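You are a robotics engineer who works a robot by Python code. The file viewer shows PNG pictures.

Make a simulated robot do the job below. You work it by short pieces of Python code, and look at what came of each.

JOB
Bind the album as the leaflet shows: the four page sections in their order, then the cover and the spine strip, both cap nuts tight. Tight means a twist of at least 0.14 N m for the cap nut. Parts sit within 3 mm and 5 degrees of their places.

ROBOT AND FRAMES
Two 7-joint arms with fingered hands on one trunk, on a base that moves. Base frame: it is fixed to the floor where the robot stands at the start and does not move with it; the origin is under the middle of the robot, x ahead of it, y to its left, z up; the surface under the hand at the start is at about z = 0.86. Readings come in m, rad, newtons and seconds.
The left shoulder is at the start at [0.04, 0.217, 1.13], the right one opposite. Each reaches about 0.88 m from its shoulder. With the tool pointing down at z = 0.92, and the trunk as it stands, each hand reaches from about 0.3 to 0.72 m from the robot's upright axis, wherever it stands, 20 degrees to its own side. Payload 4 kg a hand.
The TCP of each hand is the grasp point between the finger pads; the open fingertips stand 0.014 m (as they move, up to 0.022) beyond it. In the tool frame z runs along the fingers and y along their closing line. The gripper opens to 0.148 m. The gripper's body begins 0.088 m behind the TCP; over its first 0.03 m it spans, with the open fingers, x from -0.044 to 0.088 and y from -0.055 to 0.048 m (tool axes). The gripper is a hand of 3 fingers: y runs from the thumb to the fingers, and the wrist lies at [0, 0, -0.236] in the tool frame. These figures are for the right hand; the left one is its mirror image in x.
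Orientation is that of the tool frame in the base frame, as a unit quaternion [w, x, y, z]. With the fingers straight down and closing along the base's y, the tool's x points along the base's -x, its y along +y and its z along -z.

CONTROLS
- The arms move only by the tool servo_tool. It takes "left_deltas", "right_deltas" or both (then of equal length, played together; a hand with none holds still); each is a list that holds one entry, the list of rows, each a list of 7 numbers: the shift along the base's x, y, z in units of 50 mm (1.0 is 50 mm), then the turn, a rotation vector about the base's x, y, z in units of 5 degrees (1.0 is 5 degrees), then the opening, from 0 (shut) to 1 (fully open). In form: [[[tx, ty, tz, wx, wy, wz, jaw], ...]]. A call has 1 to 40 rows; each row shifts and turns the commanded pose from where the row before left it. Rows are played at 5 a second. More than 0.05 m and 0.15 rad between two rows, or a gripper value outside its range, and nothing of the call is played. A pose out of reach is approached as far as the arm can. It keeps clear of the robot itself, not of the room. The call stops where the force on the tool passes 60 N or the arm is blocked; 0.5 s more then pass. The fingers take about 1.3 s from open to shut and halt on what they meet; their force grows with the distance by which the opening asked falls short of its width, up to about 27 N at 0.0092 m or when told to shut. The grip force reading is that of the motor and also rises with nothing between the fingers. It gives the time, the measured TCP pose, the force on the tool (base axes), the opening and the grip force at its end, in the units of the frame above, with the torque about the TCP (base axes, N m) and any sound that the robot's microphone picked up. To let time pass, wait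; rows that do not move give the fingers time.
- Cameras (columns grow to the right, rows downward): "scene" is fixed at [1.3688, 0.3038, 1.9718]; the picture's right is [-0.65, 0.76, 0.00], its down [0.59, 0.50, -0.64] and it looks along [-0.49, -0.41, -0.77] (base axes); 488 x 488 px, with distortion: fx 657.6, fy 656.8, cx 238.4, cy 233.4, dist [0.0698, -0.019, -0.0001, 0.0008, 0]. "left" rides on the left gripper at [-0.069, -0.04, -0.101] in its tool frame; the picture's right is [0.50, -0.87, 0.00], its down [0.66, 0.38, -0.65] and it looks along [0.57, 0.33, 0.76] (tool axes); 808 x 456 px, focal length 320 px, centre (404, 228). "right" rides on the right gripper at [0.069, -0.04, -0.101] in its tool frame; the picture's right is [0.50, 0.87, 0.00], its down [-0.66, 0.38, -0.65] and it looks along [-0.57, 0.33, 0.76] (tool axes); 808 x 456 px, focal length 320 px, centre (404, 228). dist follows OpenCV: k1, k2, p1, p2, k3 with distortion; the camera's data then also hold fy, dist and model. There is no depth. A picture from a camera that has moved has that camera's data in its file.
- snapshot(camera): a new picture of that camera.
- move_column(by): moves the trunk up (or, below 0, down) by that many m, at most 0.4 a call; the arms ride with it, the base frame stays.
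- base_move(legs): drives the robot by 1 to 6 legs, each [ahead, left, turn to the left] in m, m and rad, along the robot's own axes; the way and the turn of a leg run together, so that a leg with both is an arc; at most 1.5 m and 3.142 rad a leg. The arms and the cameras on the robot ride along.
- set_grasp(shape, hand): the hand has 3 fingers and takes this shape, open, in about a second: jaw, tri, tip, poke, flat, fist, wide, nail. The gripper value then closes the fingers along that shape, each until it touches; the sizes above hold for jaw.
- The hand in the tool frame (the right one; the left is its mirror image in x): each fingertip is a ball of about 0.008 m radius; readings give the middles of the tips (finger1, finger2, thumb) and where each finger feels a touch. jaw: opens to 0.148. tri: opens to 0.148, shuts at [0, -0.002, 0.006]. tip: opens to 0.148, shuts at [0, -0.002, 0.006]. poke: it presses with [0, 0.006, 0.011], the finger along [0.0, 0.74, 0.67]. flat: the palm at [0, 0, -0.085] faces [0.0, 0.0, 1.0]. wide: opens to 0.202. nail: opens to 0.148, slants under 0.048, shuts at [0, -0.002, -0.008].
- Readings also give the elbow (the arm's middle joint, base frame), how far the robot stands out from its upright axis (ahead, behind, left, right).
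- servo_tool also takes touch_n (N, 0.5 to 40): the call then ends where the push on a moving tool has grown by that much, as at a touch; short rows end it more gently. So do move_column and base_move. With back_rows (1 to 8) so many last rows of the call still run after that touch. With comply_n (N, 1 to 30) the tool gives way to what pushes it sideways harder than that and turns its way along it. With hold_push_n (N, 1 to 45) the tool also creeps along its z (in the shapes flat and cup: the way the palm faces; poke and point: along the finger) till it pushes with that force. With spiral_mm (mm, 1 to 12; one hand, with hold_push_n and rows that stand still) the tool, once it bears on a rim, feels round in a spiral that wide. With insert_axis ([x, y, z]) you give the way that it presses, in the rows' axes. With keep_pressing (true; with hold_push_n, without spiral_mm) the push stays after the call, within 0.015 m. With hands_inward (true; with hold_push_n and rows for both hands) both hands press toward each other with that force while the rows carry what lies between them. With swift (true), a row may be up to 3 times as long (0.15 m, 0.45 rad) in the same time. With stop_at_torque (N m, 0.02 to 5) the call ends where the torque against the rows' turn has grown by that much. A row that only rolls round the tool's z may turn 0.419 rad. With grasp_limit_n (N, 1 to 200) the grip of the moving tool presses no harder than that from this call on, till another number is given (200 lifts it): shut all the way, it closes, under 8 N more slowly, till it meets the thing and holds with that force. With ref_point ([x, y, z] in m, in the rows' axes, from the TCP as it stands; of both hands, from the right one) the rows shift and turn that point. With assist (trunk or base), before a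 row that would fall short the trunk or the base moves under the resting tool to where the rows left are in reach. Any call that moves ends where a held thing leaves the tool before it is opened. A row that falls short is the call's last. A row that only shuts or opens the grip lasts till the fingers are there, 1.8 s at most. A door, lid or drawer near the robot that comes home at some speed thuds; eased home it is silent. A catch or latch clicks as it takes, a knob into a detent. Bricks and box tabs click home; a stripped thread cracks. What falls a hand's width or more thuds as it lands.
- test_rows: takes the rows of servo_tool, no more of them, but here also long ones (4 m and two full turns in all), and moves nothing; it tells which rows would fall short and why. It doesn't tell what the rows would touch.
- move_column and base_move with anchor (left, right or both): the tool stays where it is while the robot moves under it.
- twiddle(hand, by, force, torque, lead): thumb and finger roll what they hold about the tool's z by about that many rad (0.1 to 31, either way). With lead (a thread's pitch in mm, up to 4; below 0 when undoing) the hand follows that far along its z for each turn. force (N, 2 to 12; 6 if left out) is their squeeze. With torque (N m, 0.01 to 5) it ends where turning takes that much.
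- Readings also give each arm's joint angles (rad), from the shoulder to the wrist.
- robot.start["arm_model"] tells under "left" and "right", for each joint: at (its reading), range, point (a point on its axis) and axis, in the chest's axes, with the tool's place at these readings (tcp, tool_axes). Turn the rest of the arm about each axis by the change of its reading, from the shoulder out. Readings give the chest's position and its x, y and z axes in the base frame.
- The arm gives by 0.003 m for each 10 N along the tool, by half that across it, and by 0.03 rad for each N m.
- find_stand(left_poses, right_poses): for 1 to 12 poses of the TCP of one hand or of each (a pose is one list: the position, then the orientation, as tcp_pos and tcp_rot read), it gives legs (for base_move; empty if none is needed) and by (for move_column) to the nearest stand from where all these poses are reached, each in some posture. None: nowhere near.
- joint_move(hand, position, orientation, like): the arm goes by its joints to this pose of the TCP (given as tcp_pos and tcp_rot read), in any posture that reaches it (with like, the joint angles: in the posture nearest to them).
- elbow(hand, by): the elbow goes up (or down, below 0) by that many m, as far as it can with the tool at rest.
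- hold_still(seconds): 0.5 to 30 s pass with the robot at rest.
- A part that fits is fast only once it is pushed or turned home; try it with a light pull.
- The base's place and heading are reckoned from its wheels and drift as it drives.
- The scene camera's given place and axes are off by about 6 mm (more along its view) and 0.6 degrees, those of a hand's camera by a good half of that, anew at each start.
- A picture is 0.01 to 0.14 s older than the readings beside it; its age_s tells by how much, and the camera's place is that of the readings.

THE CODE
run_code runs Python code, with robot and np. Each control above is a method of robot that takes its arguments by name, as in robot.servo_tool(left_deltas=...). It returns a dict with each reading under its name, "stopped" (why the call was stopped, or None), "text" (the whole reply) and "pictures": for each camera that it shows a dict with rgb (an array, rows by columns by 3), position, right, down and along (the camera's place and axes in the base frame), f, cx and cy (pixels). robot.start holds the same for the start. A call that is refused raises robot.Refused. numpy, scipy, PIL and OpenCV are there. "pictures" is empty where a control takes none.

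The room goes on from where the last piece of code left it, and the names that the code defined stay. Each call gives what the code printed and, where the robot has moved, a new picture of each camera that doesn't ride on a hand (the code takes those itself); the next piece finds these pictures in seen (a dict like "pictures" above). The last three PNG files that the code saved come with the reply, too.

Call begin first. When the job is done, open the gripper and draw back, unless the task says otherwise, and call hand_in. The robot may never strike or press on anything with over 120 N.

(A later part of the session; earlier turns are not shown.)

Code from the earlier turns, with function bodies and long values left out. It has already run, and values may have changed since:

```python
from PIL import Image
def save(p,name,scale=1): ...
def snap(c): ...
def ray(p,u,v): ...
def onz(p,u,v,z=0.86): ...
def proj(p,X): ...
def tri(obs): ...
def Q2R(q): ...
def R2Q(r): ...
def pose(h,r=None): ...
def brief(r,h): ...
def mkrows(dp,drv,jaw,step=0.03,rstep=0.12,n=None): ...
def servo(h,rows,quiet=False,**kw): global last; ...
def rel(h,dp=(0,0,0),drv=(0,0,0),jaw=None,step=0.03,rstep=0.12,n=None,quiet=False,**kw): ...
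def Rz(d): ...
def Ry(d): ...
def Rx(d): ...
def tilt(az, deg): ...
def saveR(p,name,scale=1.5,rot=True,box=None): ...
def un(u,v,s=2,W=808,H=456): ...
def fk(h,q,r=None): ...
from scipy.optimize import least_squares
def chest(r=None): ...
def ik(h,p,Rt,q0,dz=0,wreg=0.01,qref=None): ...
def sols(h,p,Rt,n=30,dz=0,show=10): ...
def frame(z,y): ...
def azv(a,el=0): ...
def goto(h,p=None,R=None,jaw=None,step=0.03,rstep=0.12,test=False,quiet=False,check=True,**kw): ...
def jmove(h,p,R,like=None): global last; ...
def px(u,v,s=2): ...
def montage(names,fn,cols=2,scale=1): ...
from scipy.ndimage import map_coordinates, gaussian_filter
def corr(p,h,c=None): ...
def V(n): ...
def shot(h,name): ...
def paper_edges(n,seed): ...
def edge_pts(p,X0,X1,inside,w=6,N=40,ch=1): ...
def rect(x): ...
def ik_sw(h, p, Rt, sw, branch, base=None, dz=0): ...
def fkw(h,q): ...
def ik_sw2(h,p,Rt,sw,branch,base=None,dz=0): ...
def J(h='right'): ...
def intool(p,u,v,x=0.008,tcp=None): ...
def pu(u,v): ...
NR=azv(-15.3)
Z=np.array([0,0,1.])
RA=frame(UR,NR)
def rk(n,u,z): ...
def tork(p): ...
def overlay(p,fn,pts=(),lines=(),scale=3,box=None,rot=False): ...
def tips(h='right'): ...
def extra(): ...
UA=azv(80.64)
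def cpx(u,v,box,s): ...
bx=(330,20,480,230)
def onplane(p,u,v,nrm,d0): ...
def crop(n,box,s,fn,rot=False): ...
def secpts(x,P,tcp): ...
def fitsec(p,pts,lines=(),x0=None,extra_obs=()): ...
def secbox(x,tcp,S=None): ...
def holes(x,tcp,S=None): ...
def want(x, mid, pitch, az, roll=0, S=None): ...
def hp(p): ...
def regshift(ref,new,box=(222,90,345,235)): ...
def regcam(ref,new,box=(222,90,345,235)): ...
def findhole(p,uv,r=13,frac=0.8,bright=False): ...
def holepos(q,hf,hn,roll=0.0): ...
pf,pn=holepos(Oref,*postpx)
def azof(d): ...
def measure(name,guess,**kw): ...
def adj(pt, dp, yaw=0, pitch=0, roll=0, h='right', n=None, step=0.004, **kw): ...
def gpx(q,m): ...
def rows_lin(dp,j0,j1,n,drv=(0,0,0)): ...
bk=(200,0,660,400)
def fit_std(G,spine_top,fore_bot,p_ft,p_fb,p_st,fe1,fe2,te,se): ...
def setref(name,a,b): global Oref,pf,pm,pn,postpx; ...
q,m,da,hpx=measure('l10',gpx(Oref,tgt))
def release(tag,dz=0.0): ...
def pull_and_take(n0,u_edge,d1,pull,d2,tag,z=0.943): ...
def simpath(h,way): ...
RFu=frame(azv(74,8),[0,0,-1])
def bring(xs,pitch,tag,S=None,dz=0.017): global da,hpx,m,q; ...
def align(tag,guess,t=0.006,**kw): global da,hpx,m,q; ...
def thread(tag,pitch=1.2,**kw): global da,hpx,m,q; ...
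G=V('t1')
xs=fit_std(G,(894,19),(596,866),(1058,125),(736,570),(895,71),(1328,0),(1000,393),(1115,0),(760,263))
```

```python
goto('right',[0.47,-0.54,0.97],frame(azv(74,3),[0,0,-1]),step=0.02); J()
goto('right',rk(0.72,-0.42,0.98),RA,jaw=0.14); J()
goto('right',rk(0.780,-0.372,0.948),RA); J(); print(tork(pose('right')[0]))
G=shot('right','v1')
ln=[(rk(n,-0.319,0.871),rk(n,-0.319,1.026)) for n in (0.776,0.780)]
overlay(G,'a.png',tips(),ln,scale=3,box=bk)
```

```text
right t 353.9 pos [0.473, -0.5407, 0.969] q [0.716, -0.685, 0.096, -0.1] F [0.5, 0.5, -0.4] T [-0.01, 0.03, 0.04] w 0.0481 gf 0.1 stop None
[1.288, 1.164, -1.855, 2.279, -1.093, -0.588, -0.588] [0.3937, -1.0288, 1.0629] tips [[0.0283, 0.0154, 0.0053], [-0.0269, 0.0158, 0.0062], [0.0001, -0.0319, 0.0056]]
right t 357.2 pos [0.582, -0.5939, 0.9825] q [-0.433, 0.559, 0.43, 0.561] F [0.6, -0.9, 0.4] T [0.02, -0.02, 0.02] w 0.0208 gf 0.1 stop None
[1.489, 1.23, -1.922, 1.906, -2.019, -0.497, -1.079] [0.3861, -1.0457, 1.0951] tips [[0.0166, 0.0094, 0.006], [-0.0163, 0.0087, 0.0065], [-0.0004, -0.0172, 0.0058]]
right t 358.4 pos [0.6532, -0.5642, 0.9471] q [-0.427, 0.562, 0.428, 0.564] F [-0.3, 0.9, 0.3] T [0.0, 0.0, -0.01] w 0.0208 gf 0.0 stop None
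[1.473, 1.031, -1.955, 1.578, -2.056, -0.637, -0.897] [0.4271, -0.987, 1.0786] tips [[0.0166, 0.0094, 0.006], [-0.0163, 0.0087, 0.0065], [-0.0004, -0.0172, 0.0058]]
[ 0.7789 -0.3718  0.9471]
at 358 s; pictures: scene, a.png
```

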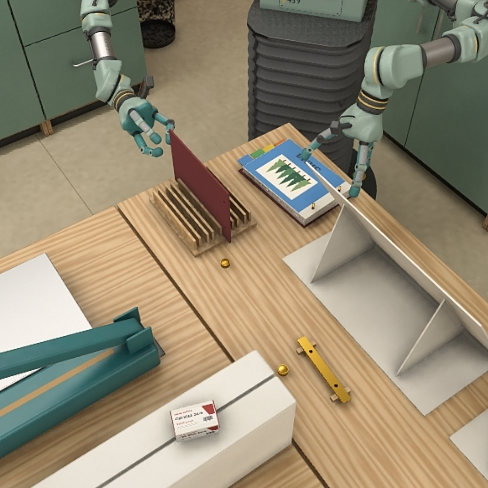

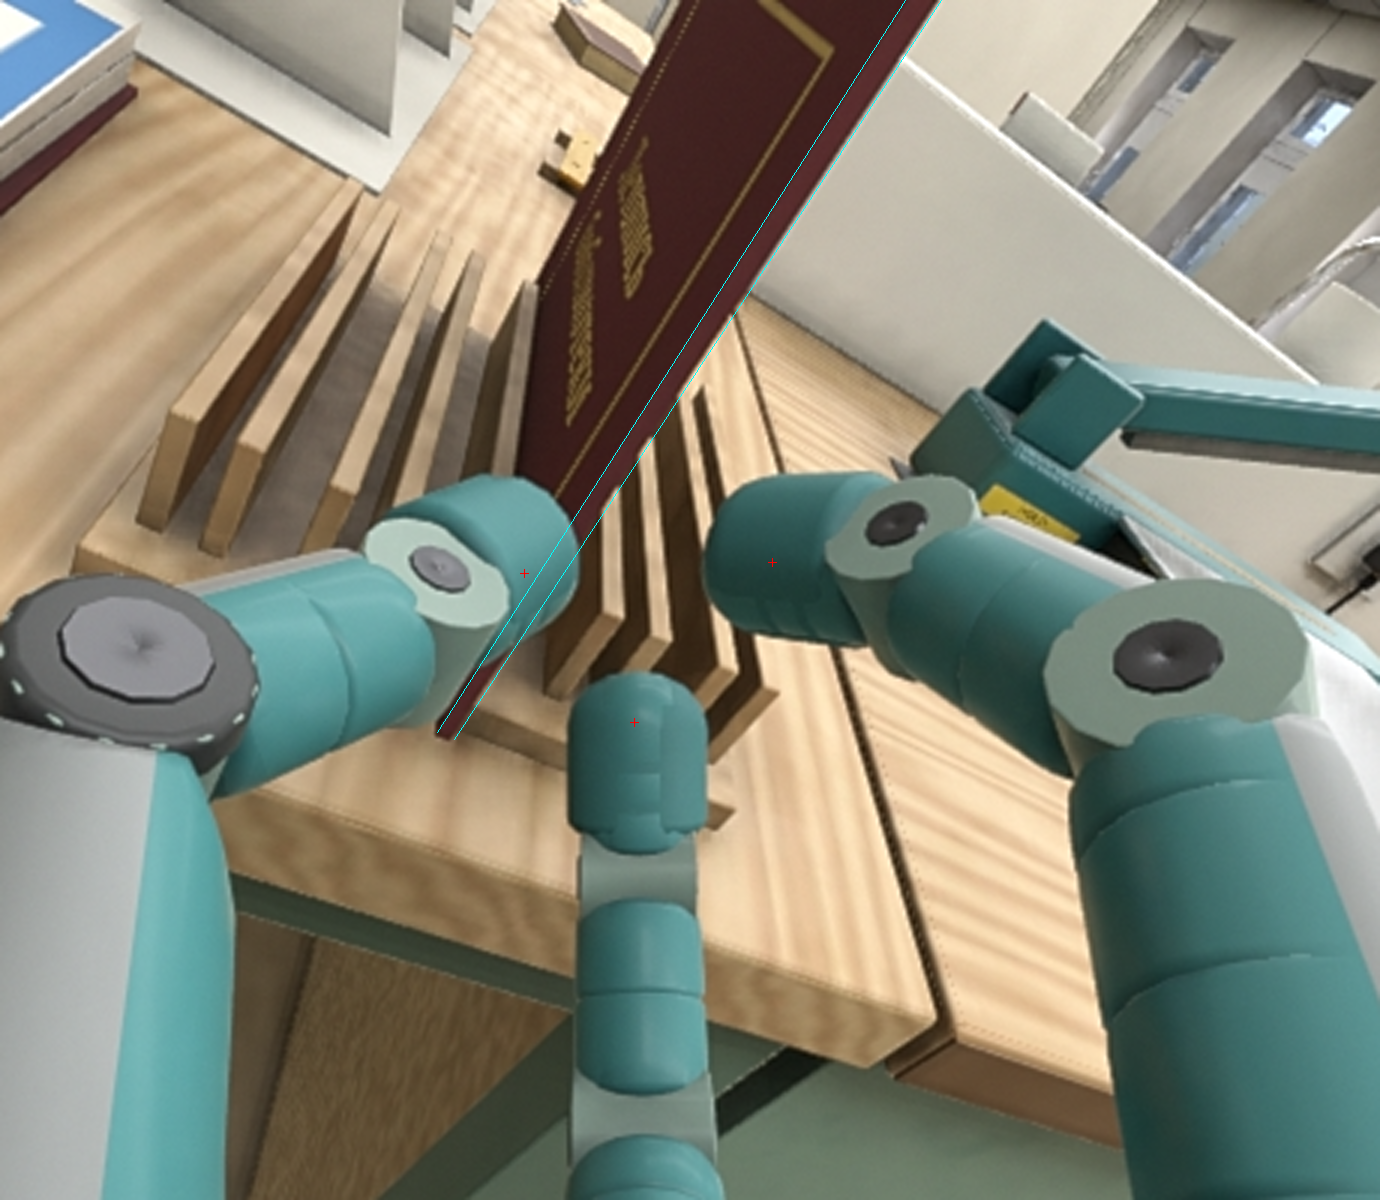

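```python
pull_and_take(0.7805,-0.319,0.025,0.036,0.056,'w',z=0.948)
Image.open('a.png').save('c.png')
last=robot.elbow(hand='right',by=0.03); J()
goto('right',[0.495,-0.525,1.015],frame(azv(74.7,8),NR),step=0.015); J()
goto('right',[0.46,-0.525,0.98],RFu,rstep=0.08); J(); extra()
G=shot('right','x1');O=shot('left','x2')
overlay(G,'a.png',scale=2);overlay(O,'b.png',scale=5,box=bx)
```

```text
right t 361.7 pos [0.6729, -0.496, 0.9478] q [-0.428, 0.564, 0.43, 0.56] F [0.6, 0.3, -0.5] T [-0.02, 0.03, -0.01] w 0.0208 gf 0.1 stop None
[]
[ 0.7799 -0.3009  0.9478]
right t 362.9 pos [0.6729, -0.496, 0.9482] q [-0.427, 0.564, 0.429, 0.562] F [-0.3, 1.2, 0.5] T [0.0, 0.01, -0.02] w 0.0047 gf 24.0 stop None
right t 363.3 pos [0.6727, -0.4959, 0.948] q [-0.427, 0.565, 0.429, 0.561] F [-0.4, 0.4, -0.9] T [0.0, 0.01, -0.01] w 0.0046 gf 27.6 stop None
['left_mean force: [-0.35, 0.07, 0.24]', 'right_mean force: [-0.12, 0.27, 0.07]', 'right_touch: [-, -, [-0.0007, -0.0048, 0.0053]]']
right t 365.4 pos [0.6635, -0.5309, 0.95] q [-0.426, 0.565, 0.429, 0.561] F [0.2, -0.4, 0.5] T [-0.01, 0.01, 0.03] w 0.0046 gf 26.8 stop None
['right_touch: [-, -, [0.0004, -0.0049, 0.0055]]']
right t 366.6 pos [0.6636, -0.5308, 0.9502] q [-0.427, 0.564, 0.429, 0.561] F [0.1, 0.4, 0.4] T [0.02, -0.01, 0.06] w 0.0215 gf 0.0 stop None
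right t 368.4 pos [0.6723, -0.4992, 0.9472] q [-0.429, 0.56, 0.431, 0.562] F [-0.3, -0.4, 0.4] T [0.02, 0.01, 0.03] w 0.0215 gf 0.1 stop None
[]
[ 0.7802 -0.3041  0.9472]
right t 369.8 pos [0.6718, -0.498, 0.9472] q [-0.429, 0.56, 0.431, 0.563] F [0.7, -0.5, 1.0] T [0.01, 0.04, 0.03] w 0.0034 gf 26.9 stop None
right t 370.6 pos [0.6718, -0.498, 0.9472] q [-0.43, 0.56, 0.431, 0.562] F [0.3, 0.5, 0.2] T [0.02, -0.01, 0.0] w 0.0035 gf 26.8 stop None
['left_mean force: [0.0, -0.07, 0.05]', 'right_mean force: [0.01, 0.26, -0.06]', 'right_touch: [-, -, [-0.0004, -0.0046, 0.0044]]']
right t 372.1 pos [0.6739, -0.4999, 0.9589] q [-0.43, 0.56, 0.432, 0.561] F [0.2, -0.7, -1.0] T [-0.05, -0.01, 0.02] w 0.0035 gf 26.9 stop None
right t 374.7 pos [0.673, -0.5083, 1.0084] q [-0.432, 0.559, 0.428, 0.564] F [-0.2, 0.4, -1.0] T [-0.08, -0.01, 0.0] w 0.0035 gf 27.0 stop None
['right_touch: [-, -, [0.0, -0.0057, 0.0045]]']
[1.595, 0.922, -1.936, 1.532, -2.08, -0.513, -0.82] [0.448, -0.9476, 1.1026] tips [[0.0054, 0.0038, 0.0046], [-0.0037, 0.0042, 0.0054], [-0.0004, -0.0091, 0.0046]]
[1.719, 0.876, -2.164, 1.527, -1.838, -0.639, -0.918] [0.4507, -0.9357, 1.1361] tips [[0.0054, 0.0038, 0.0046], [-0.0037, 0.0042, 0.0054], [-0.0004, -0.0091, 0.0046]]
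right t 378.7 pos [0.4949, -0.5264, 1.0135] q [-0.456, 0.522, 0.4, 0.6] F [-0.5, 0.0, -1.8] T [-0.06, 0.03, -0.02] w 0.0035 gf 27.2 stop None
[1.508, 1.114, -1.991, 2.229, -1.14, -0.672, -1.957] [0.4135, -1.0114, 1.0891] tips [[0.0054, 0.0038, 0.0046], [-0.0037, 0.0042, 0.0054], [-0.0004, -0.0091, 0.0046]]
right t 383.3 pos [0.4593, -0.5233, 0.9806] q [0.747, -0.65, 0.092, -0.105] F [0.4, 0.0, -0.9] T [-0.06, -0.02, -0.02] w 0.0036 gf 27.3 stop None
[1.171, 1.112, -1.73, 2.304, -1.056, -0.661, -0.644] [0.3998, -1.0166, 1.0324] tips [[0.0054, 0.0038, 0.0046], [-0.0037, 0.0042, 0.0054], [-0.0004, -0.0091, 0.0046]]
['right_touch: [-, -, [-0.0001, -0.005, 0.0045]]']
at 383 s; pictures: scene, c.png, a.png, b.png
```

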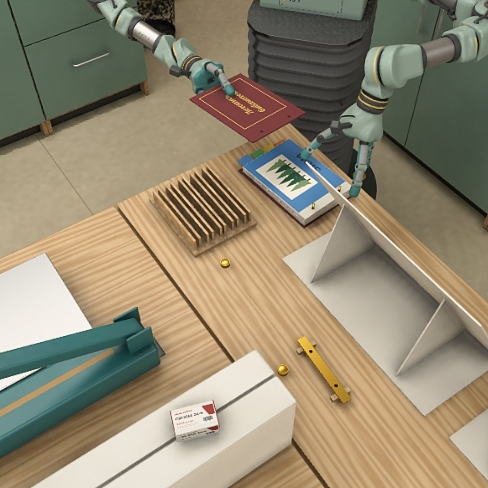

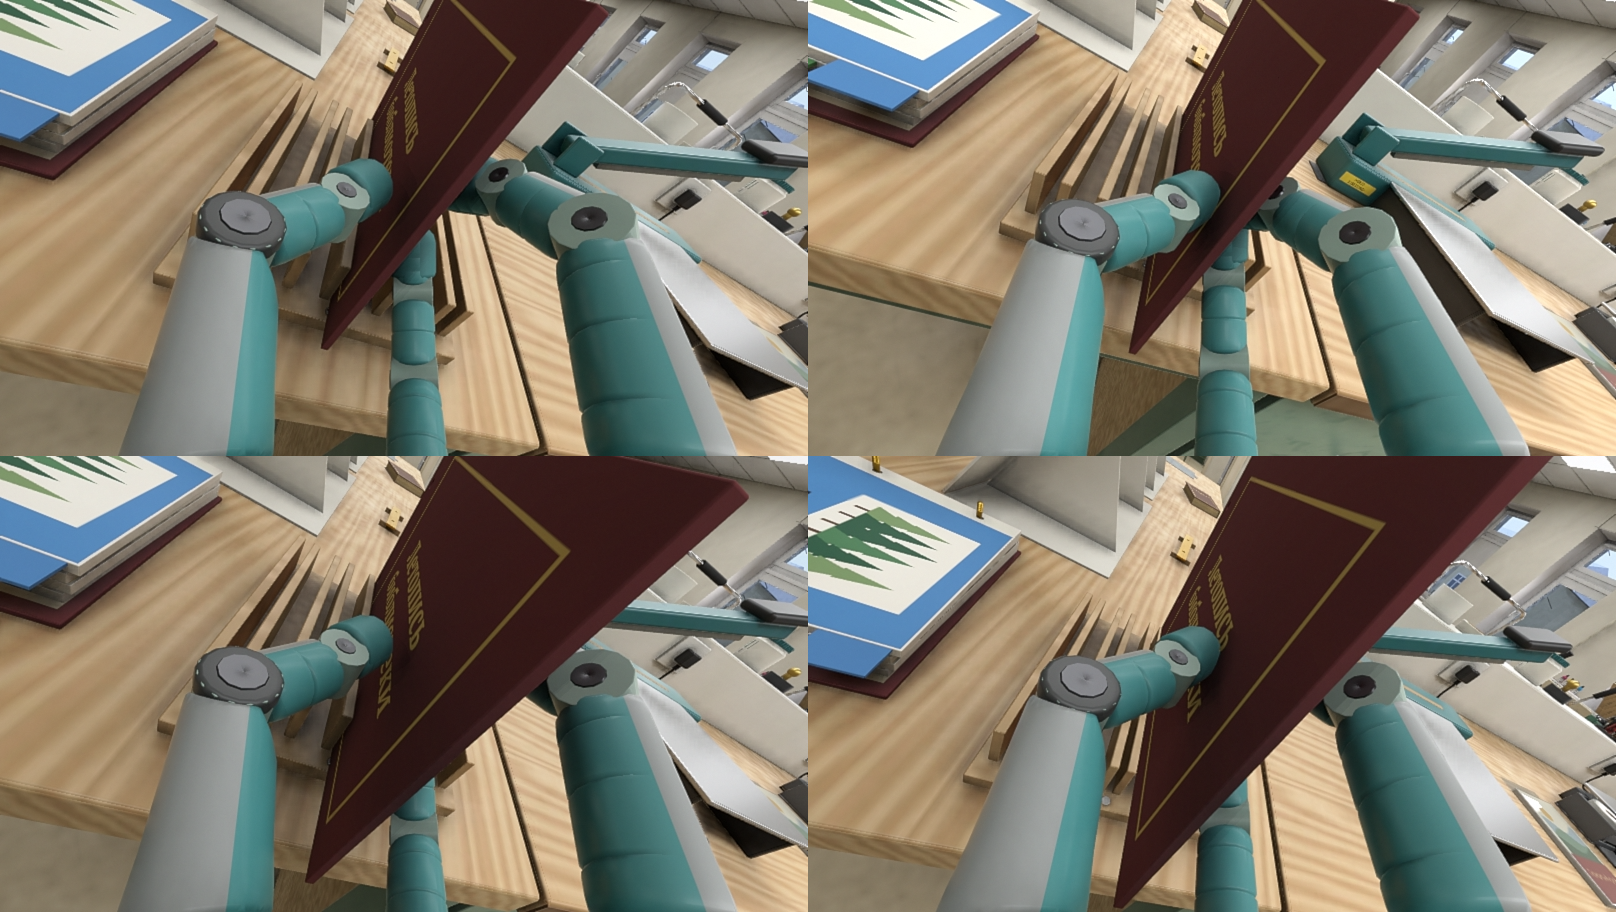

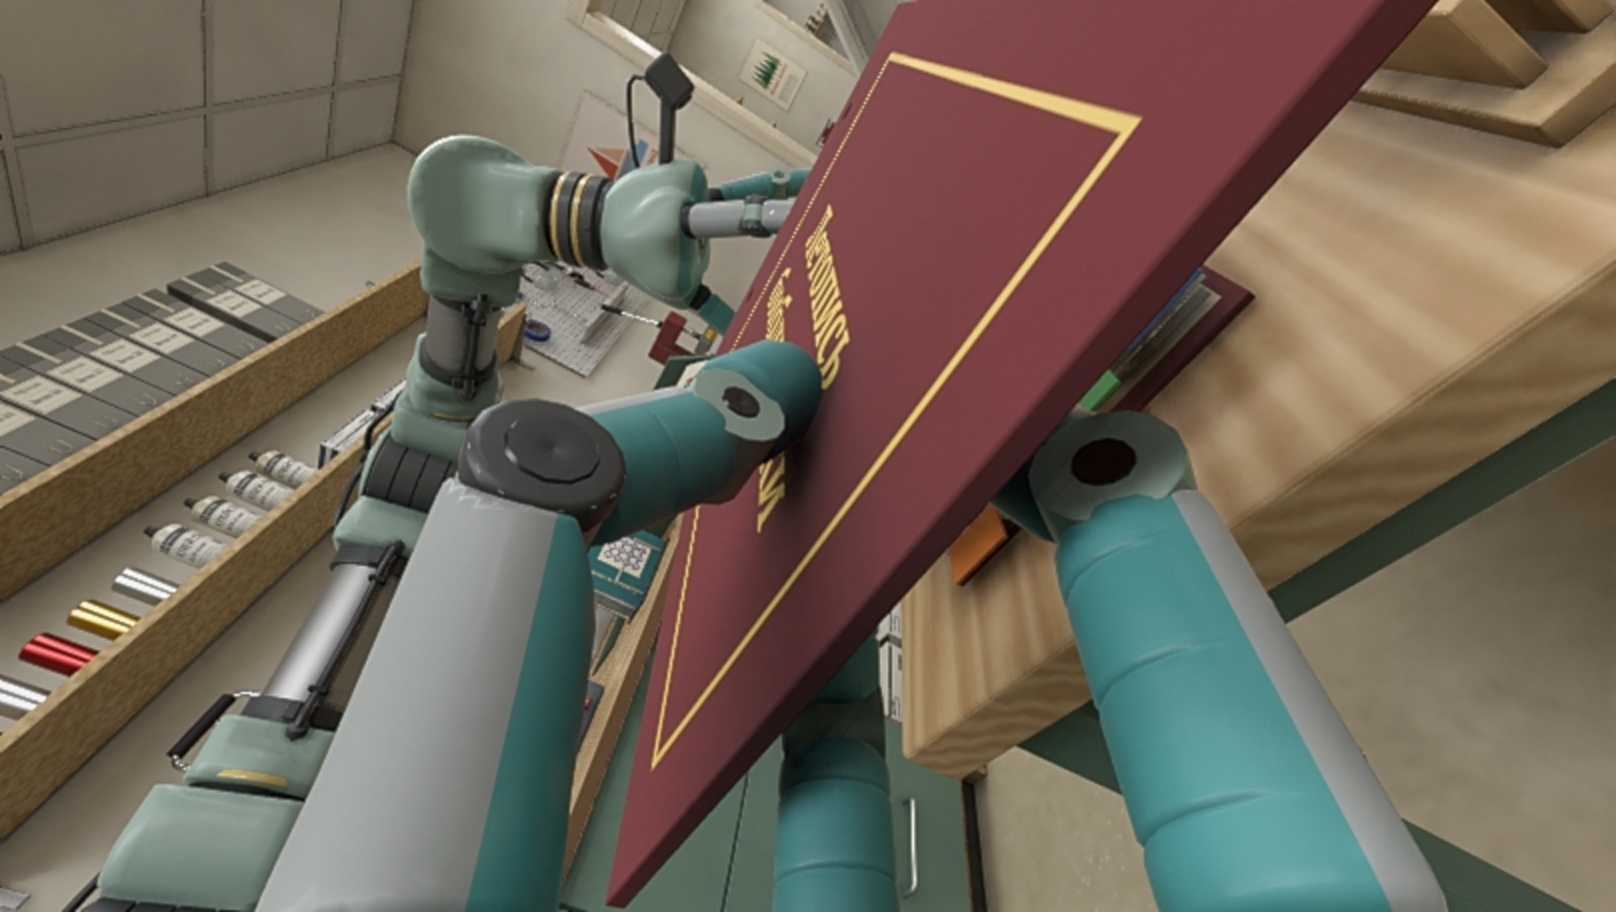

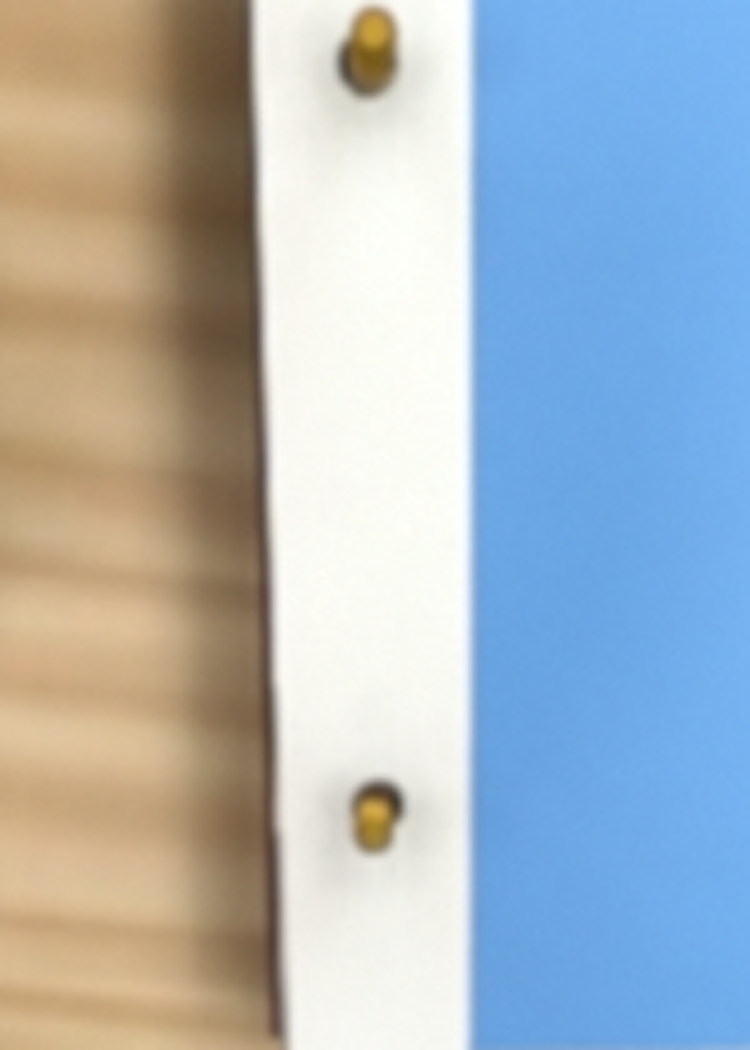

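```python
last=robot.elbow(hand='right',by=0.04); J()
E=V('e'); cs=[onz(E,*px(*uv),0.864) for uv in ((421,300),(908,97),(987,409),(611,520))]
print([np.linalg.norm(cs[i]-cs[(i+1)%4]) for i in range(4)], ((cs[1]+cs[2])/2-onz(E,*px(901,207),0.864)/2-onz(E,*px(946,362),0.864)/2)@UA)
COV=dict(L=0.226,W=0.078,hx=0.211,t=0.004)
G=V('x1'); tcp=G['tcpR']
def f(v):
    x=v[:6];a,b,c=v[6:]; W_=COV['W']
    pts=[([COV['L'],W_,0],(897,3)),([0,-W_,0],(608,900)),([COV['hx'],0.04,0],(848,108)),([COV['hx'],-0.04,0],(752,297)),([a,c,0],(1141,118)),([a,-c,0],(652,771)),([b,c,0],(888,53))]
    r=[proj(G,secpts(x,P,tcp))[0]-px(*uv) for P,uv in pts]
    for uv in ((1385,0),(1000,442)):
        p1,p2=proj(G,secpts(x,[[0,-W_,0],[0,W_,0]],tcp)); d=(p2-p1)/np.linalg.norm(p2-p1); r.append([(np.array(px(*uv))-p1)@[-d[1],d[0]]])
    r.append([(x[1]+0.0055)/0.002])
    return np.concatenate(r)
s=least_squares(f,np.r_[0.01,-0.0055,-0.05,-0.03,-0.14,0.02,0.016,0.19,0.062],x_scale=0.001)
xs=s.x[:6]; print(xs[:3],np.degrees(xs[3:]),s.x[6:],np.round(s.fun,1))
setref('x2',(374,31),(374,831)); AZ=azof(pf-pn)+90
bring(xs,8.3,'x3',S=COV,dz=0.016)
```

```text
[1.461, 1.058, -2.112, 2.299, -1.047, -0.874, -0.487] [0.4193, -0.9949, 1.0765] tips [[0.0054, 0.0038, 0.0046], [-0.0037, 0.0042, 0.0054], [-0.0004, -0.0091, 0.0046]]
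[np.float64(0.22615026625737716), np.float64(0.15432313580066145), np.float64(0.2255893502943339), np.float64(0.15457365483585664)] 0.013309813238810768
[ 0.0069 -0.0056 -0.0509] [-1.6246 -6.3045 -0.2119] [0.0172 0.1924 0.0632] [ 1.  -0.7 -0.6  0.9 -0.5  2.2 -1.6  0.8  1.1  1.2  0.7 -1.3  0.6 -2.2
  1.4 -0.6 -0.1]
posts [ 0.5472 -0.2075  0.9004] [ 0.4684 -0.1934  0.9004] 79.80702407953734
right t 386.2 pos [0.4631, -0.4564, 0.9497] q [-0.656, 0.741, -0.104, 0.098] F [-0.4, 0.5, -1.6] T [-0.05, 0.04, -0.04] w 0.0036 gf 26.9 stop None
[1.611, 0.836, -2.171, 2.274, -0.51, -0.833, -0.817] [0.4582, -0.9236, 1.1109] tips [[0.0054, 0.0038, 0.0046], [-0.0037, 0.0042, 0.0054], [-0.0004, -0.0091, 0.0046]]
right t 391.4 pos [0.4796, -0.3612, 0.9319] q [-0.657, 0.74, -0.103, 0.1] F [-0.4, -0.2, -1.7] T [-0.02, 0.03, 0.01] w 0.0036 gf 26.9 stop None
[1.569, 0.562, -2.112, 2.035, -0.414, -0.873, -0.766] [0.4732, -0.8233, 1.0953] tips [[0.0054, 0.0038, 0.0046], [-0.0037, 0.0042, 0.0054], [-0.0004, -0.0091, 0.0046]]
['right_touch: [-, -, [0.0007, -0.0049, 0.0045]]']
at 391 s; pictures: scene, a.png
```

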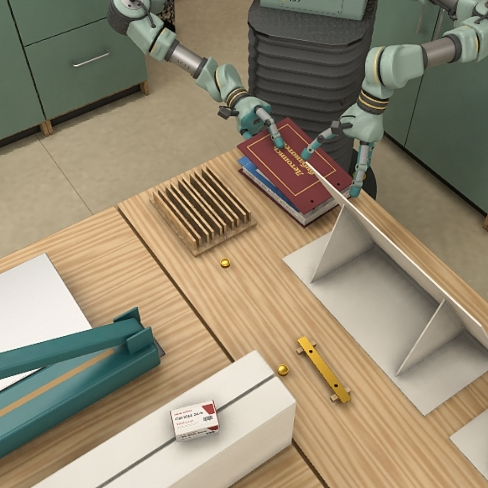

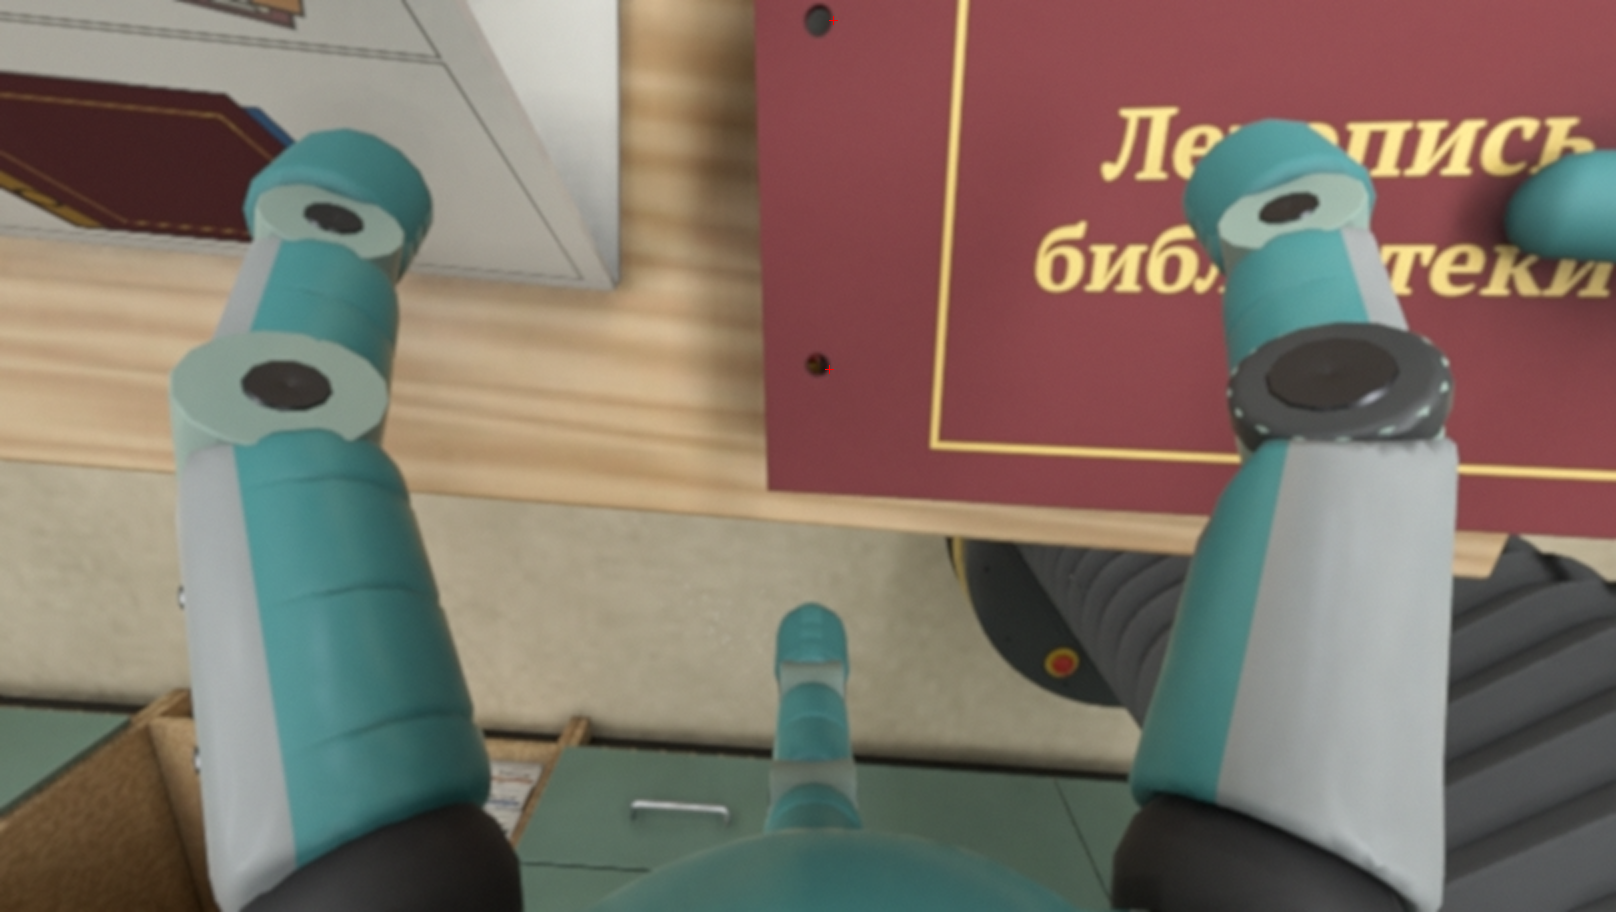

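```python
_fh=findhole
def findhole(p,uv,r=13,color=False):
    if not color: return _fh(p,uv,r)
    g=gaussian_filter(p['rgb'].astype(float),(0.6,0.6,0)); u,v=uv
    yy,xx=np.mgrid[0:456,0:808]
    for it in range(3):
        rr=np.hypot(xx-u,yy-v); m=rr<r
        bg=np.median(g[(rr<r+1)&(rr>r-3)],0)
        w=np.clip((np.linalg.norm(g-bg,axis=2)-14)/16,0,1)*m
        from scipy.ndimage import grey_closing
        w=grey_closing(w,size=(5,5))
        u,v=(w*xx).sum()/w.sum(),(w*yy).sum()/w.sum()
    return (u,v),2*np.sqrt(w.sum()/np.pi)
ok=align('x4',[px(818,20),px(817,364)],t=0.004,color=True); print(ok)
if ok: thread('x5',pitch=1.0,color=True)
```

```text
reg [ 0.6245 -0.5676] cc 0.98
holes px [408.8   9.1] [408.3 182. ] dia 17.4 13.1 err n,u,z mm [ 3.78 -1.6  10.44] yaw 0.06
right t 392.6 pos [0.4755, -0.3587, 0.9312] q [-0.657, 0.74, -0.103, 0.1] F [0.6, 0.3, -1.8] T [-0.08, 0.02, 0.0] w 0.0036 gf 26.9 stop None
reg [ 0.5194 -0.4621] cc 0.98
holes px [403.6  19.6] [403.9 187.8] dia 16.4 12.8 err n,u,z mm [0.26 0.73 8.24] yaw 0.08
right t 393.5 pos [0.4741, -0.3591, 0.9285] q [-0.657, 0.74, -0.103, 0.1] F [0.6, -0.2, -1.4] T [-0.01, 0.03, -0.02] w 0.0036 gf 26.7 stop None
reg [ 0.5954 -0.4829] cc 0.98
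holes px [404.5  21.2] [404.6 188.3] dia 16.4 12.7 err n,u,z mm [-0.21  0.41  7.39] yaw 0.06
True
right t 395.4 pos [0.4742, -0.3593, 0.922] q [-0.653, 0.744, -0.102, 0.101] F [0.3, 0.0, -0.7] T [-0.1, 0.02, -0.01] w 0.0036 gf 26.9 stop None
['right_touch: [-, -, [-0.0004, -0.0052, 0.0047]]']
reg [ 0.606  -0.4901] cc 0.98
holes px [404.6  26.8] [404.6 185.9] dia 15.7 12.5 err n,u,z mm [-0.55  0.35 -0.86] yaw 0.03
at 395 s; pictures: scene, a.png, b.png, c.png
```

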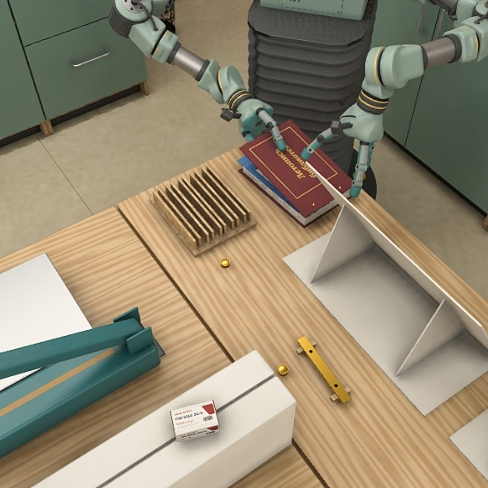

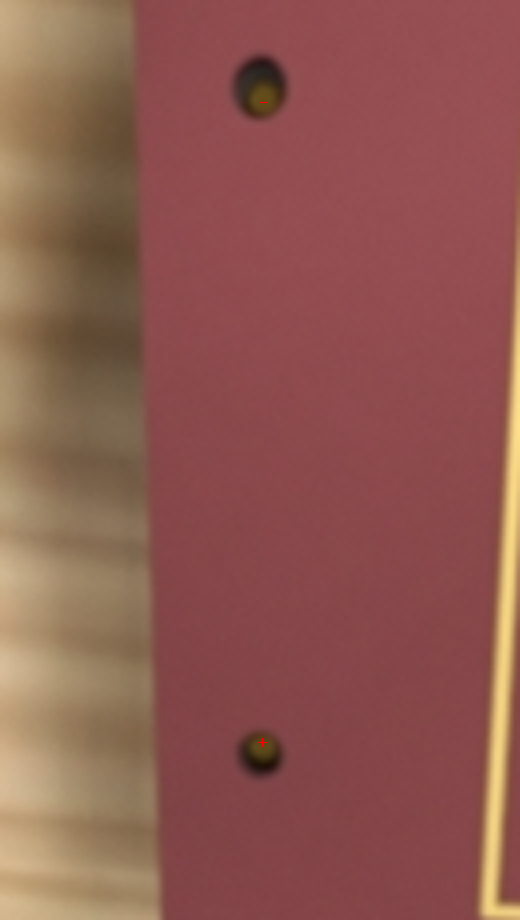

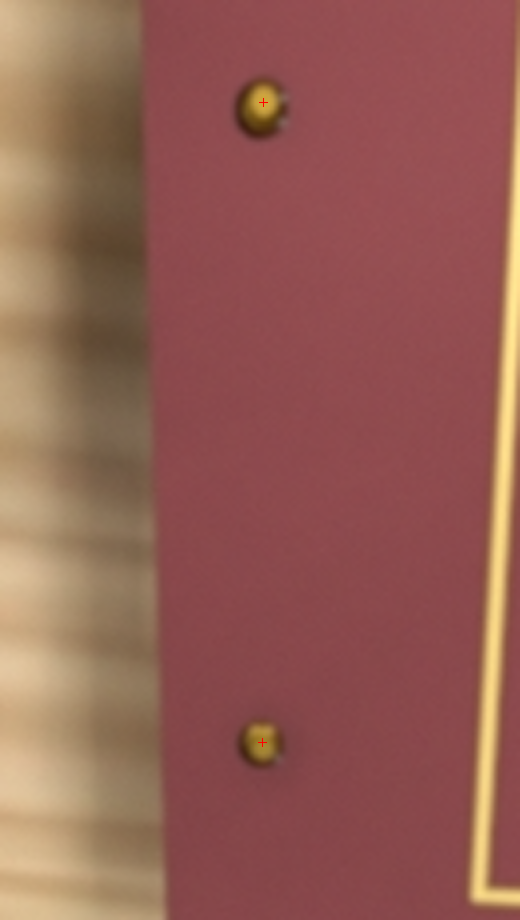

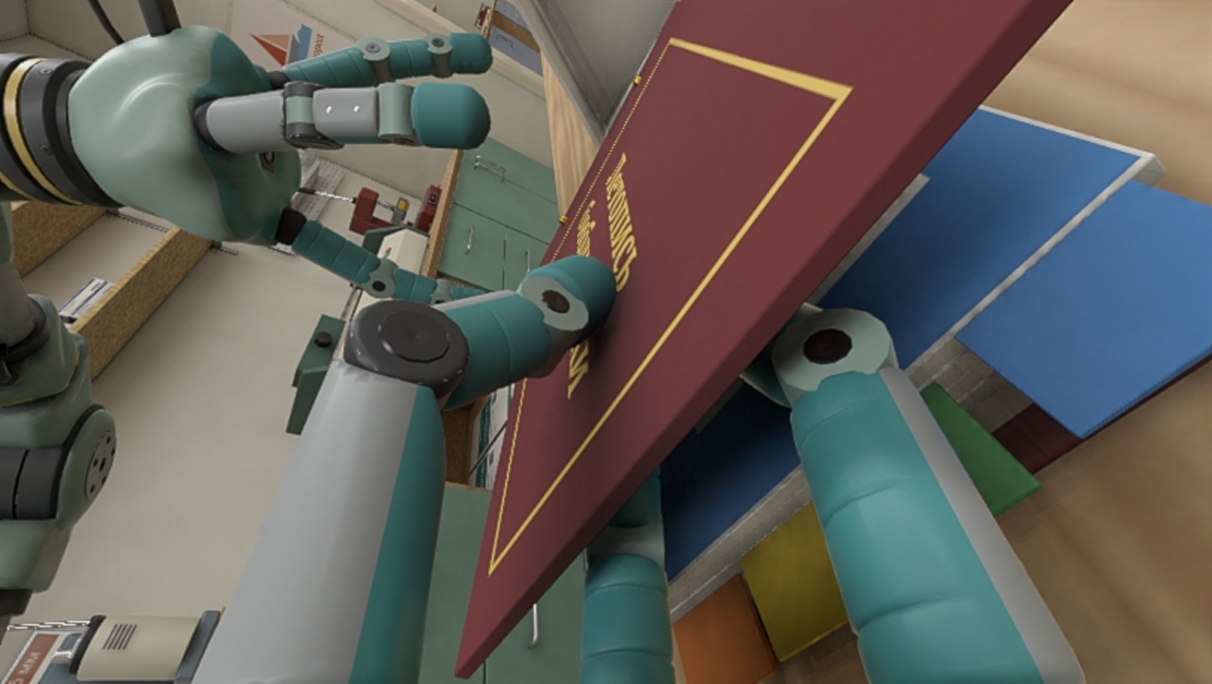

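```python
adj(m,Z*(-0.004),pitch=1.5,n=6,touch_n=3); extra()
release('y',0.0)
```

```text
right t 396.9 pos [0.4738, -0.3569, 0.923] q [-0.642, 0.754, -0.103, 0.098] F [0.3, 0.3, -1.1] T [-0.09, 0.0, 0.01] w 0.0036 gf 26.9 stop None
['right_touch: [-, -, [-0.0009, -0.0053, 0.0051]]']
right t 398.5 pos [0.4737, -0.357, 0.9225] q [-0.642, 0.754, -0.104, 0.098] F [-0.9, 0.2, -0.6] T [-0.02, 0.02, -0.03] w 0.0234 gf 0.1 stop None
right t 399.3 pos [0.4739, -0.3568, 0.9226] q [-0.642, 0.754, -0.103, 0.098] F [-0.1, 1.1, -0.7] T [-0.01, -0.02, -0.03] w 0.0219 gf 0.1 stop None
['left_mean force: [-0.07, -0.11, -0.13]', 'right_mean force: [-0.5, -0.36, -0.89]', 'right_touch: [-, [-0.0149, 0.0019, 0.0064], -]']
right t 400.9 pos [0.4703, -0.3771, 0.9217] q [-0.642, 0.754, -0.104, 0.098] F [-0.3, -0.6, -0.1] T [-0.03, 0.01, -0.01] w 0.0377 gf 0.1 stop None
['right_touch: [[0.0237, 0.0059, 0.0064], [-0.0251, 0.0072, 0.0058], -]']
right t 403.3 pos [0.4629, -0.4202, 0.9226] q [-0.642, 0.754, -0.103, 0.098] F [-0.3, -0.5, -1.1] T [-0.02, 0.0, -0.01] w 0.0476 gf 0.0 stop None
['right_touch: [-, [-0.0277, 0.0093, 0.0075], -]']
right t 405.5 pos [0.4562, -0.4609, 0.9242] q [-0.642, 0.753, -0.104, 0.098] F [0.5, 0.3, 0.3] T [0.02, 0.0, 0.02] w 0.0473 gf 0.1 stop None
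[]
at 406 s; pictures: scene, a.png
```

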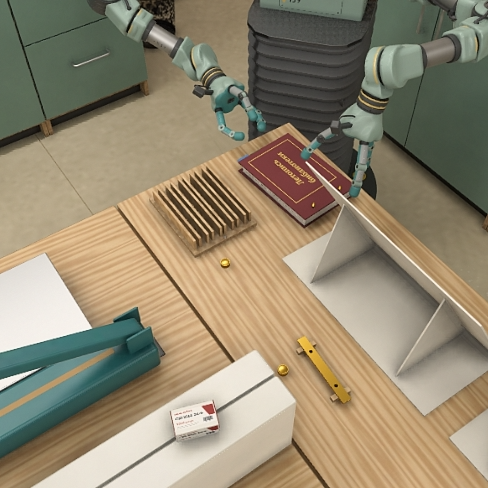

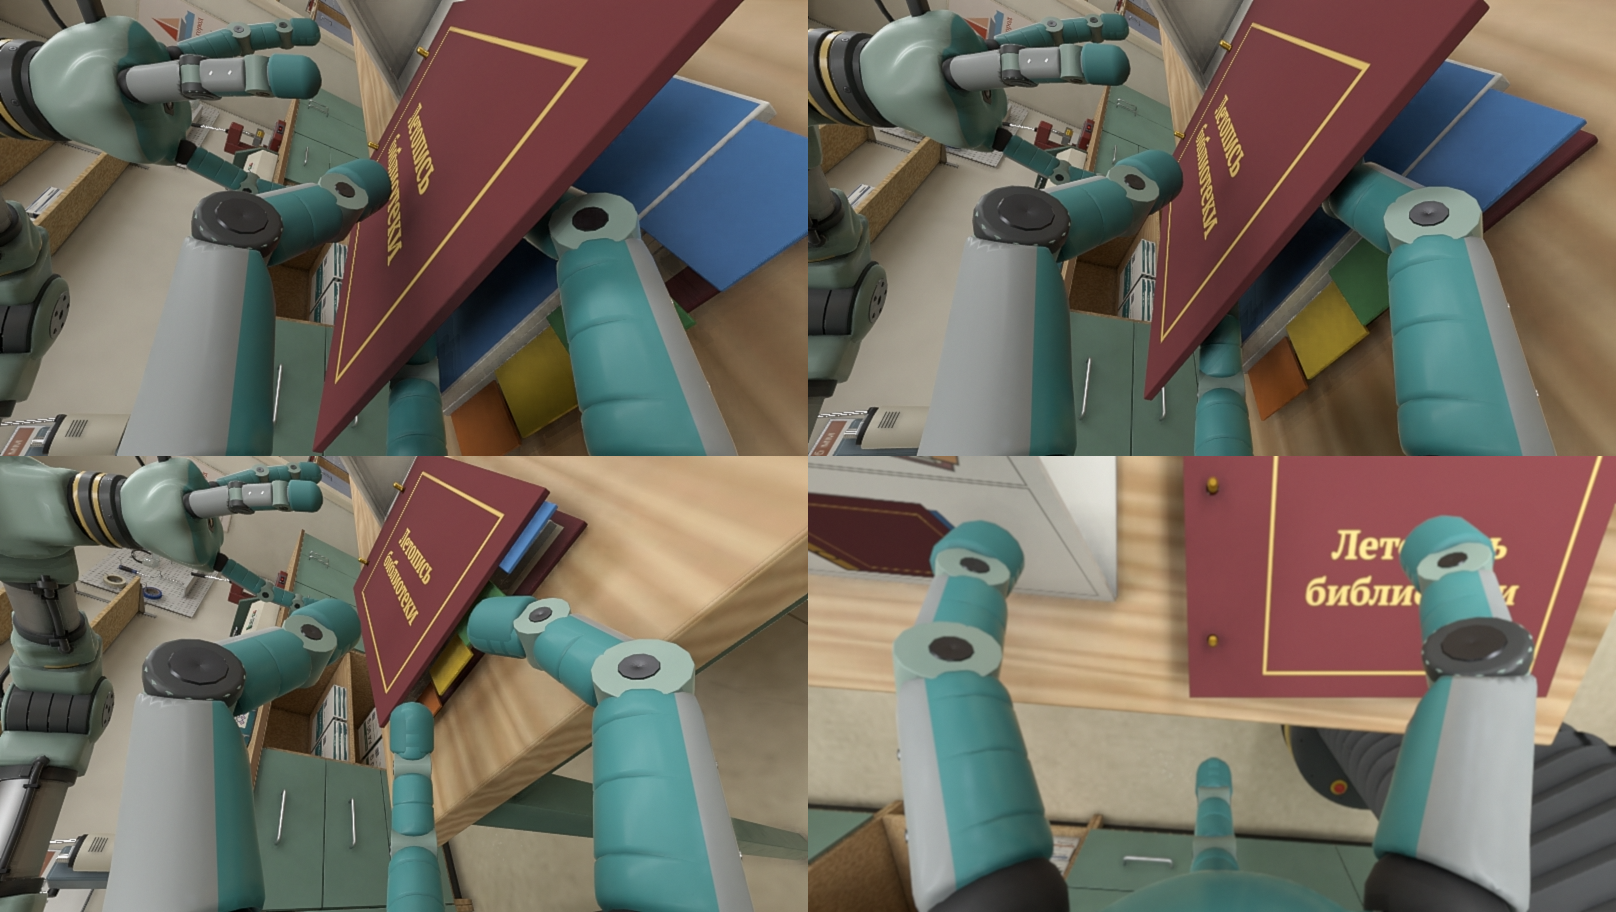

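```python
goto('right',[0.46,-0.52,0.95],frame(azv(76,3),[0,0,-1]),step=0.02,jaw=0.3)
Rv=frame(azv(80,8),azv(-10,-30))
goto('right',[0.463,-0.485,0.955],Rv,jaw=1.0); J()
G=shot('right','z1'); overlay(G,'a.png',scale=4,box=(200,0,640,300))
```

```text
right t 407.6 pos [0.4619, -0.522, 0.9474] q [0.719, -0.683, 0.086, -0.091] F [-0.1, 0.0, 0.2] T [0.01, 0.01, 0.0] w 0.045 gf 0.1 stop None
right t 409.9 pos [0.4612, -0.4827, 0.9541] q [0.615, -0.593, -0.282, -0.437] F [-0.3, -0.3, 0.8] T [0.02, -0.03, -0.03] w 0.1478 gf 0.0 stop None
[1.464, 0.918, -2.149, 2.145, -1.192, -0.874, -1.365] [0.443, -0.951, 1.0693] tips [[0.0705, 0.0406, 0.0059], [-0.0708, 0.0402, 0.0061], [-0.0003, -0.082, 0.0058]]
at 410 s; pictures: scene, a.png
```

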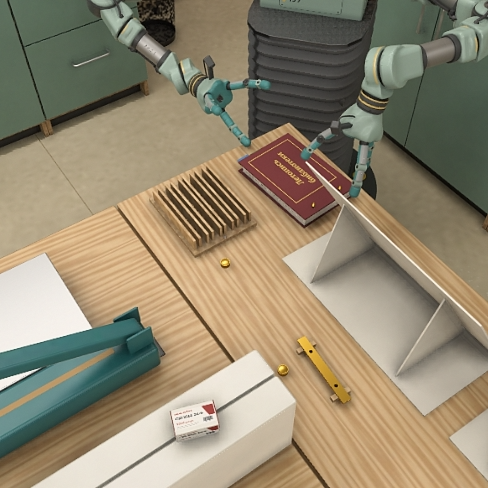

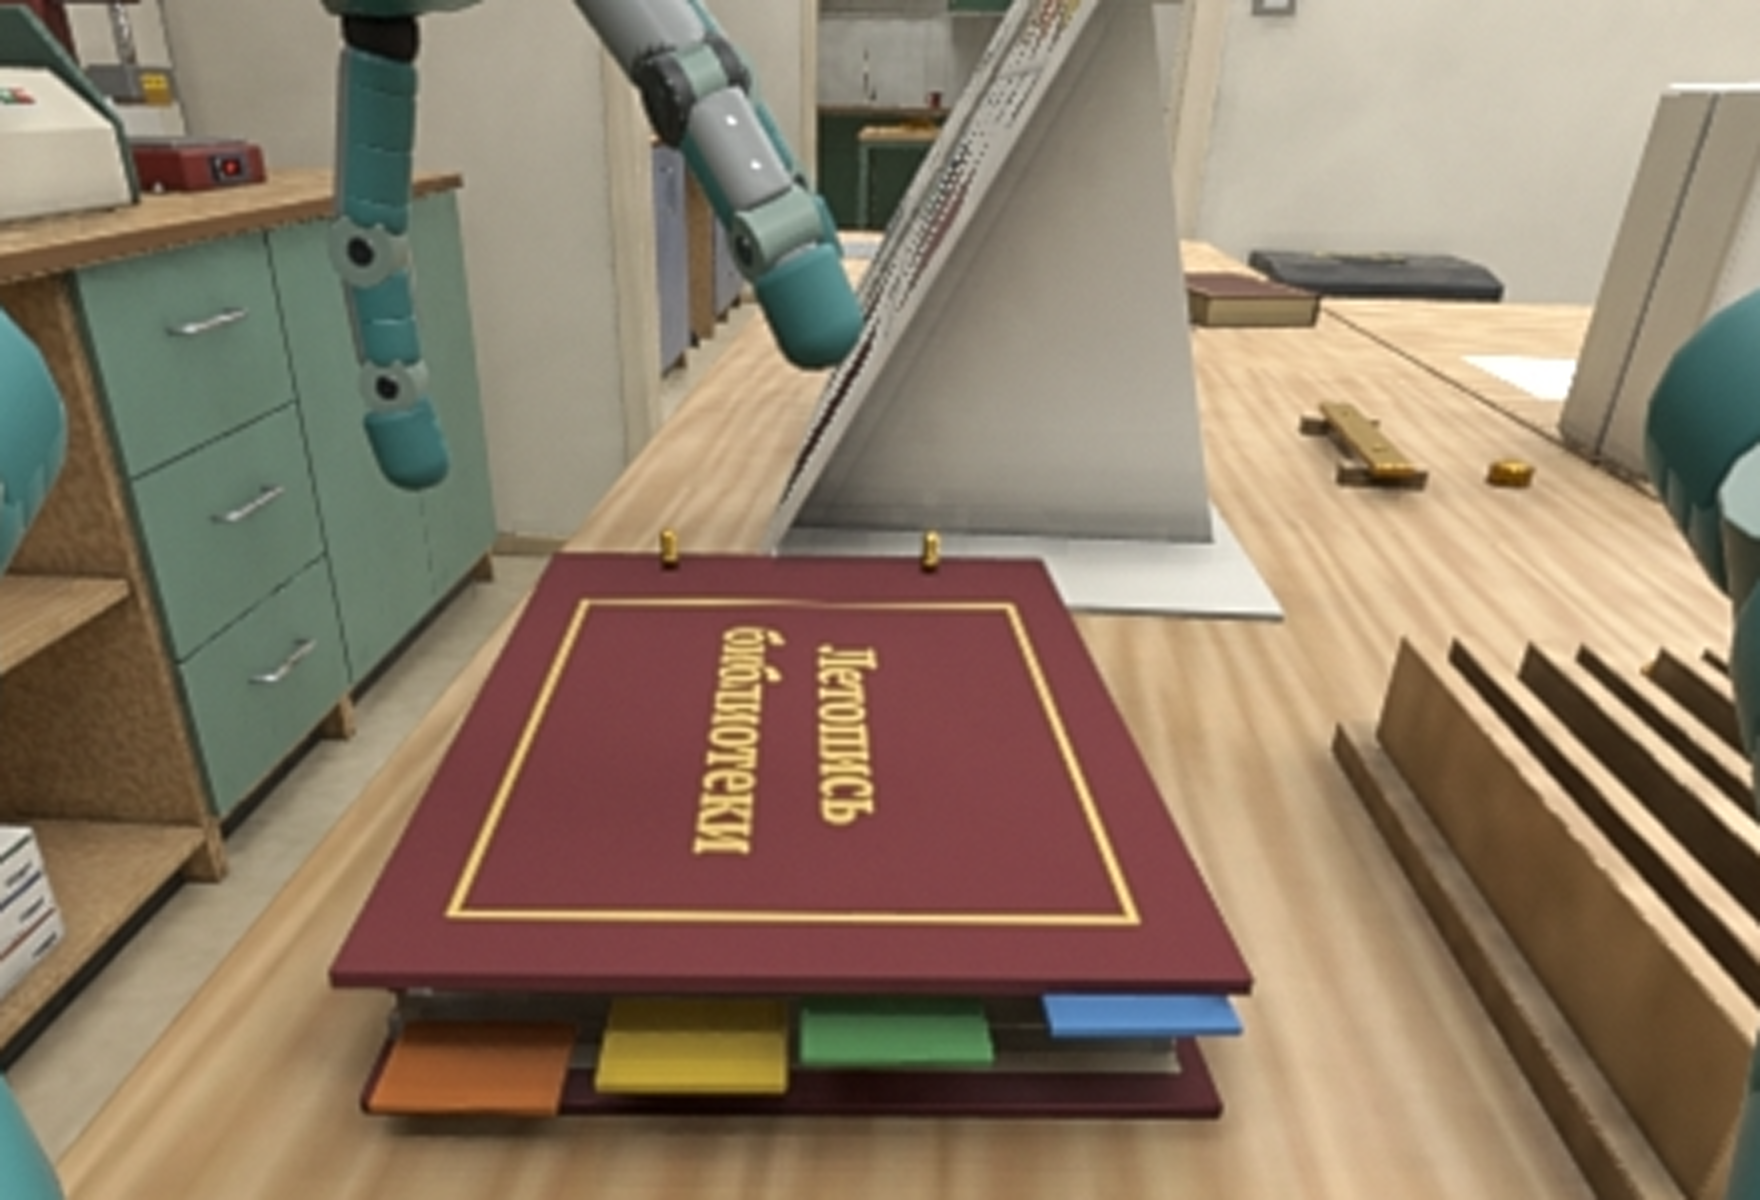

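```python
bz=(200,0,640,300)
def lay(G,d,box,s):
    P={k:[onz(G,*cpx(*uv,box,s),z) for uv in v] for k,(z,v) in d.items()}
    a,b=P['base']; n=(b-a)/np.linalg.norm(b-a); u=np.cross(Z,n); c=(a+b)/2
    print('base width',np.linalg.norm(b-a),'az',azof(n)+90)
    for k,v in P.items(): print(k,[ (round((p-c)@n*1000,1),round((p-c)@u*1000,1)) for p in v],'mid',round(((v[0]+v[1])/2-c)@n*1000,1))
lay(G,{'base':(0.864,[(360,1095),(1222,1103)]),'orange':(0.870,[(368,1103),(558,1106)]),'yellow':(0.876,[(595,1082),(787,1084)]),'green':(0.882,[(800,1055),(994,1057)]),'blue':(0.888,[(1051,1027),(1244,1028)]),'cover':(0.892,[(330,973),(1253,981)]),'coverspine':(0.892,[(554,554),(1044,560)]),'posts':(0.892,[(668,566),(930,570)])},bz,4)
```

```text
base width 0.15481303803640295 az 79.49413692798238
base [(np.float64(-77.4), np.float64(-0.0)), (np.float64(77.4), np.float64(-0.0))] mid 0.0
orange [(np.float64(-72.3), np.float64(-8.9)), (np.float64(-39.8), np.float64(-9.2))] mid -56.0
yellow [(np.float64(-32.9), np.float64(-9.9)), (np.float64(-0.6), np.float64(-9.9))] mid -16.7
green [(np.float64(1.5), np.float64(-9.6)), (np.float64(33.7), np.float64(-9.6))] mid 17.6
blue [(np.float64(42.6), np.float64(-9.1)), (np.float64(74.3), np.float64(-8.9))] mid 58.4
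cover [(np.float64(-76.8), np.float64(-1.6)), (np.float64(77.1), np.float64(-1.3))] mid 0.2
coverspine [(np.float64(-78.9), np.float64(224.8)), (np.float64(75.4), np.float64(224.3))] mid -1.7
posts [(np.float64(-42.0), np.float64(214.1)), (np.float64(38.7), np.float64(213.1))] mid -1.7
at 410 s; pictures: none, as the robot has not moved
```

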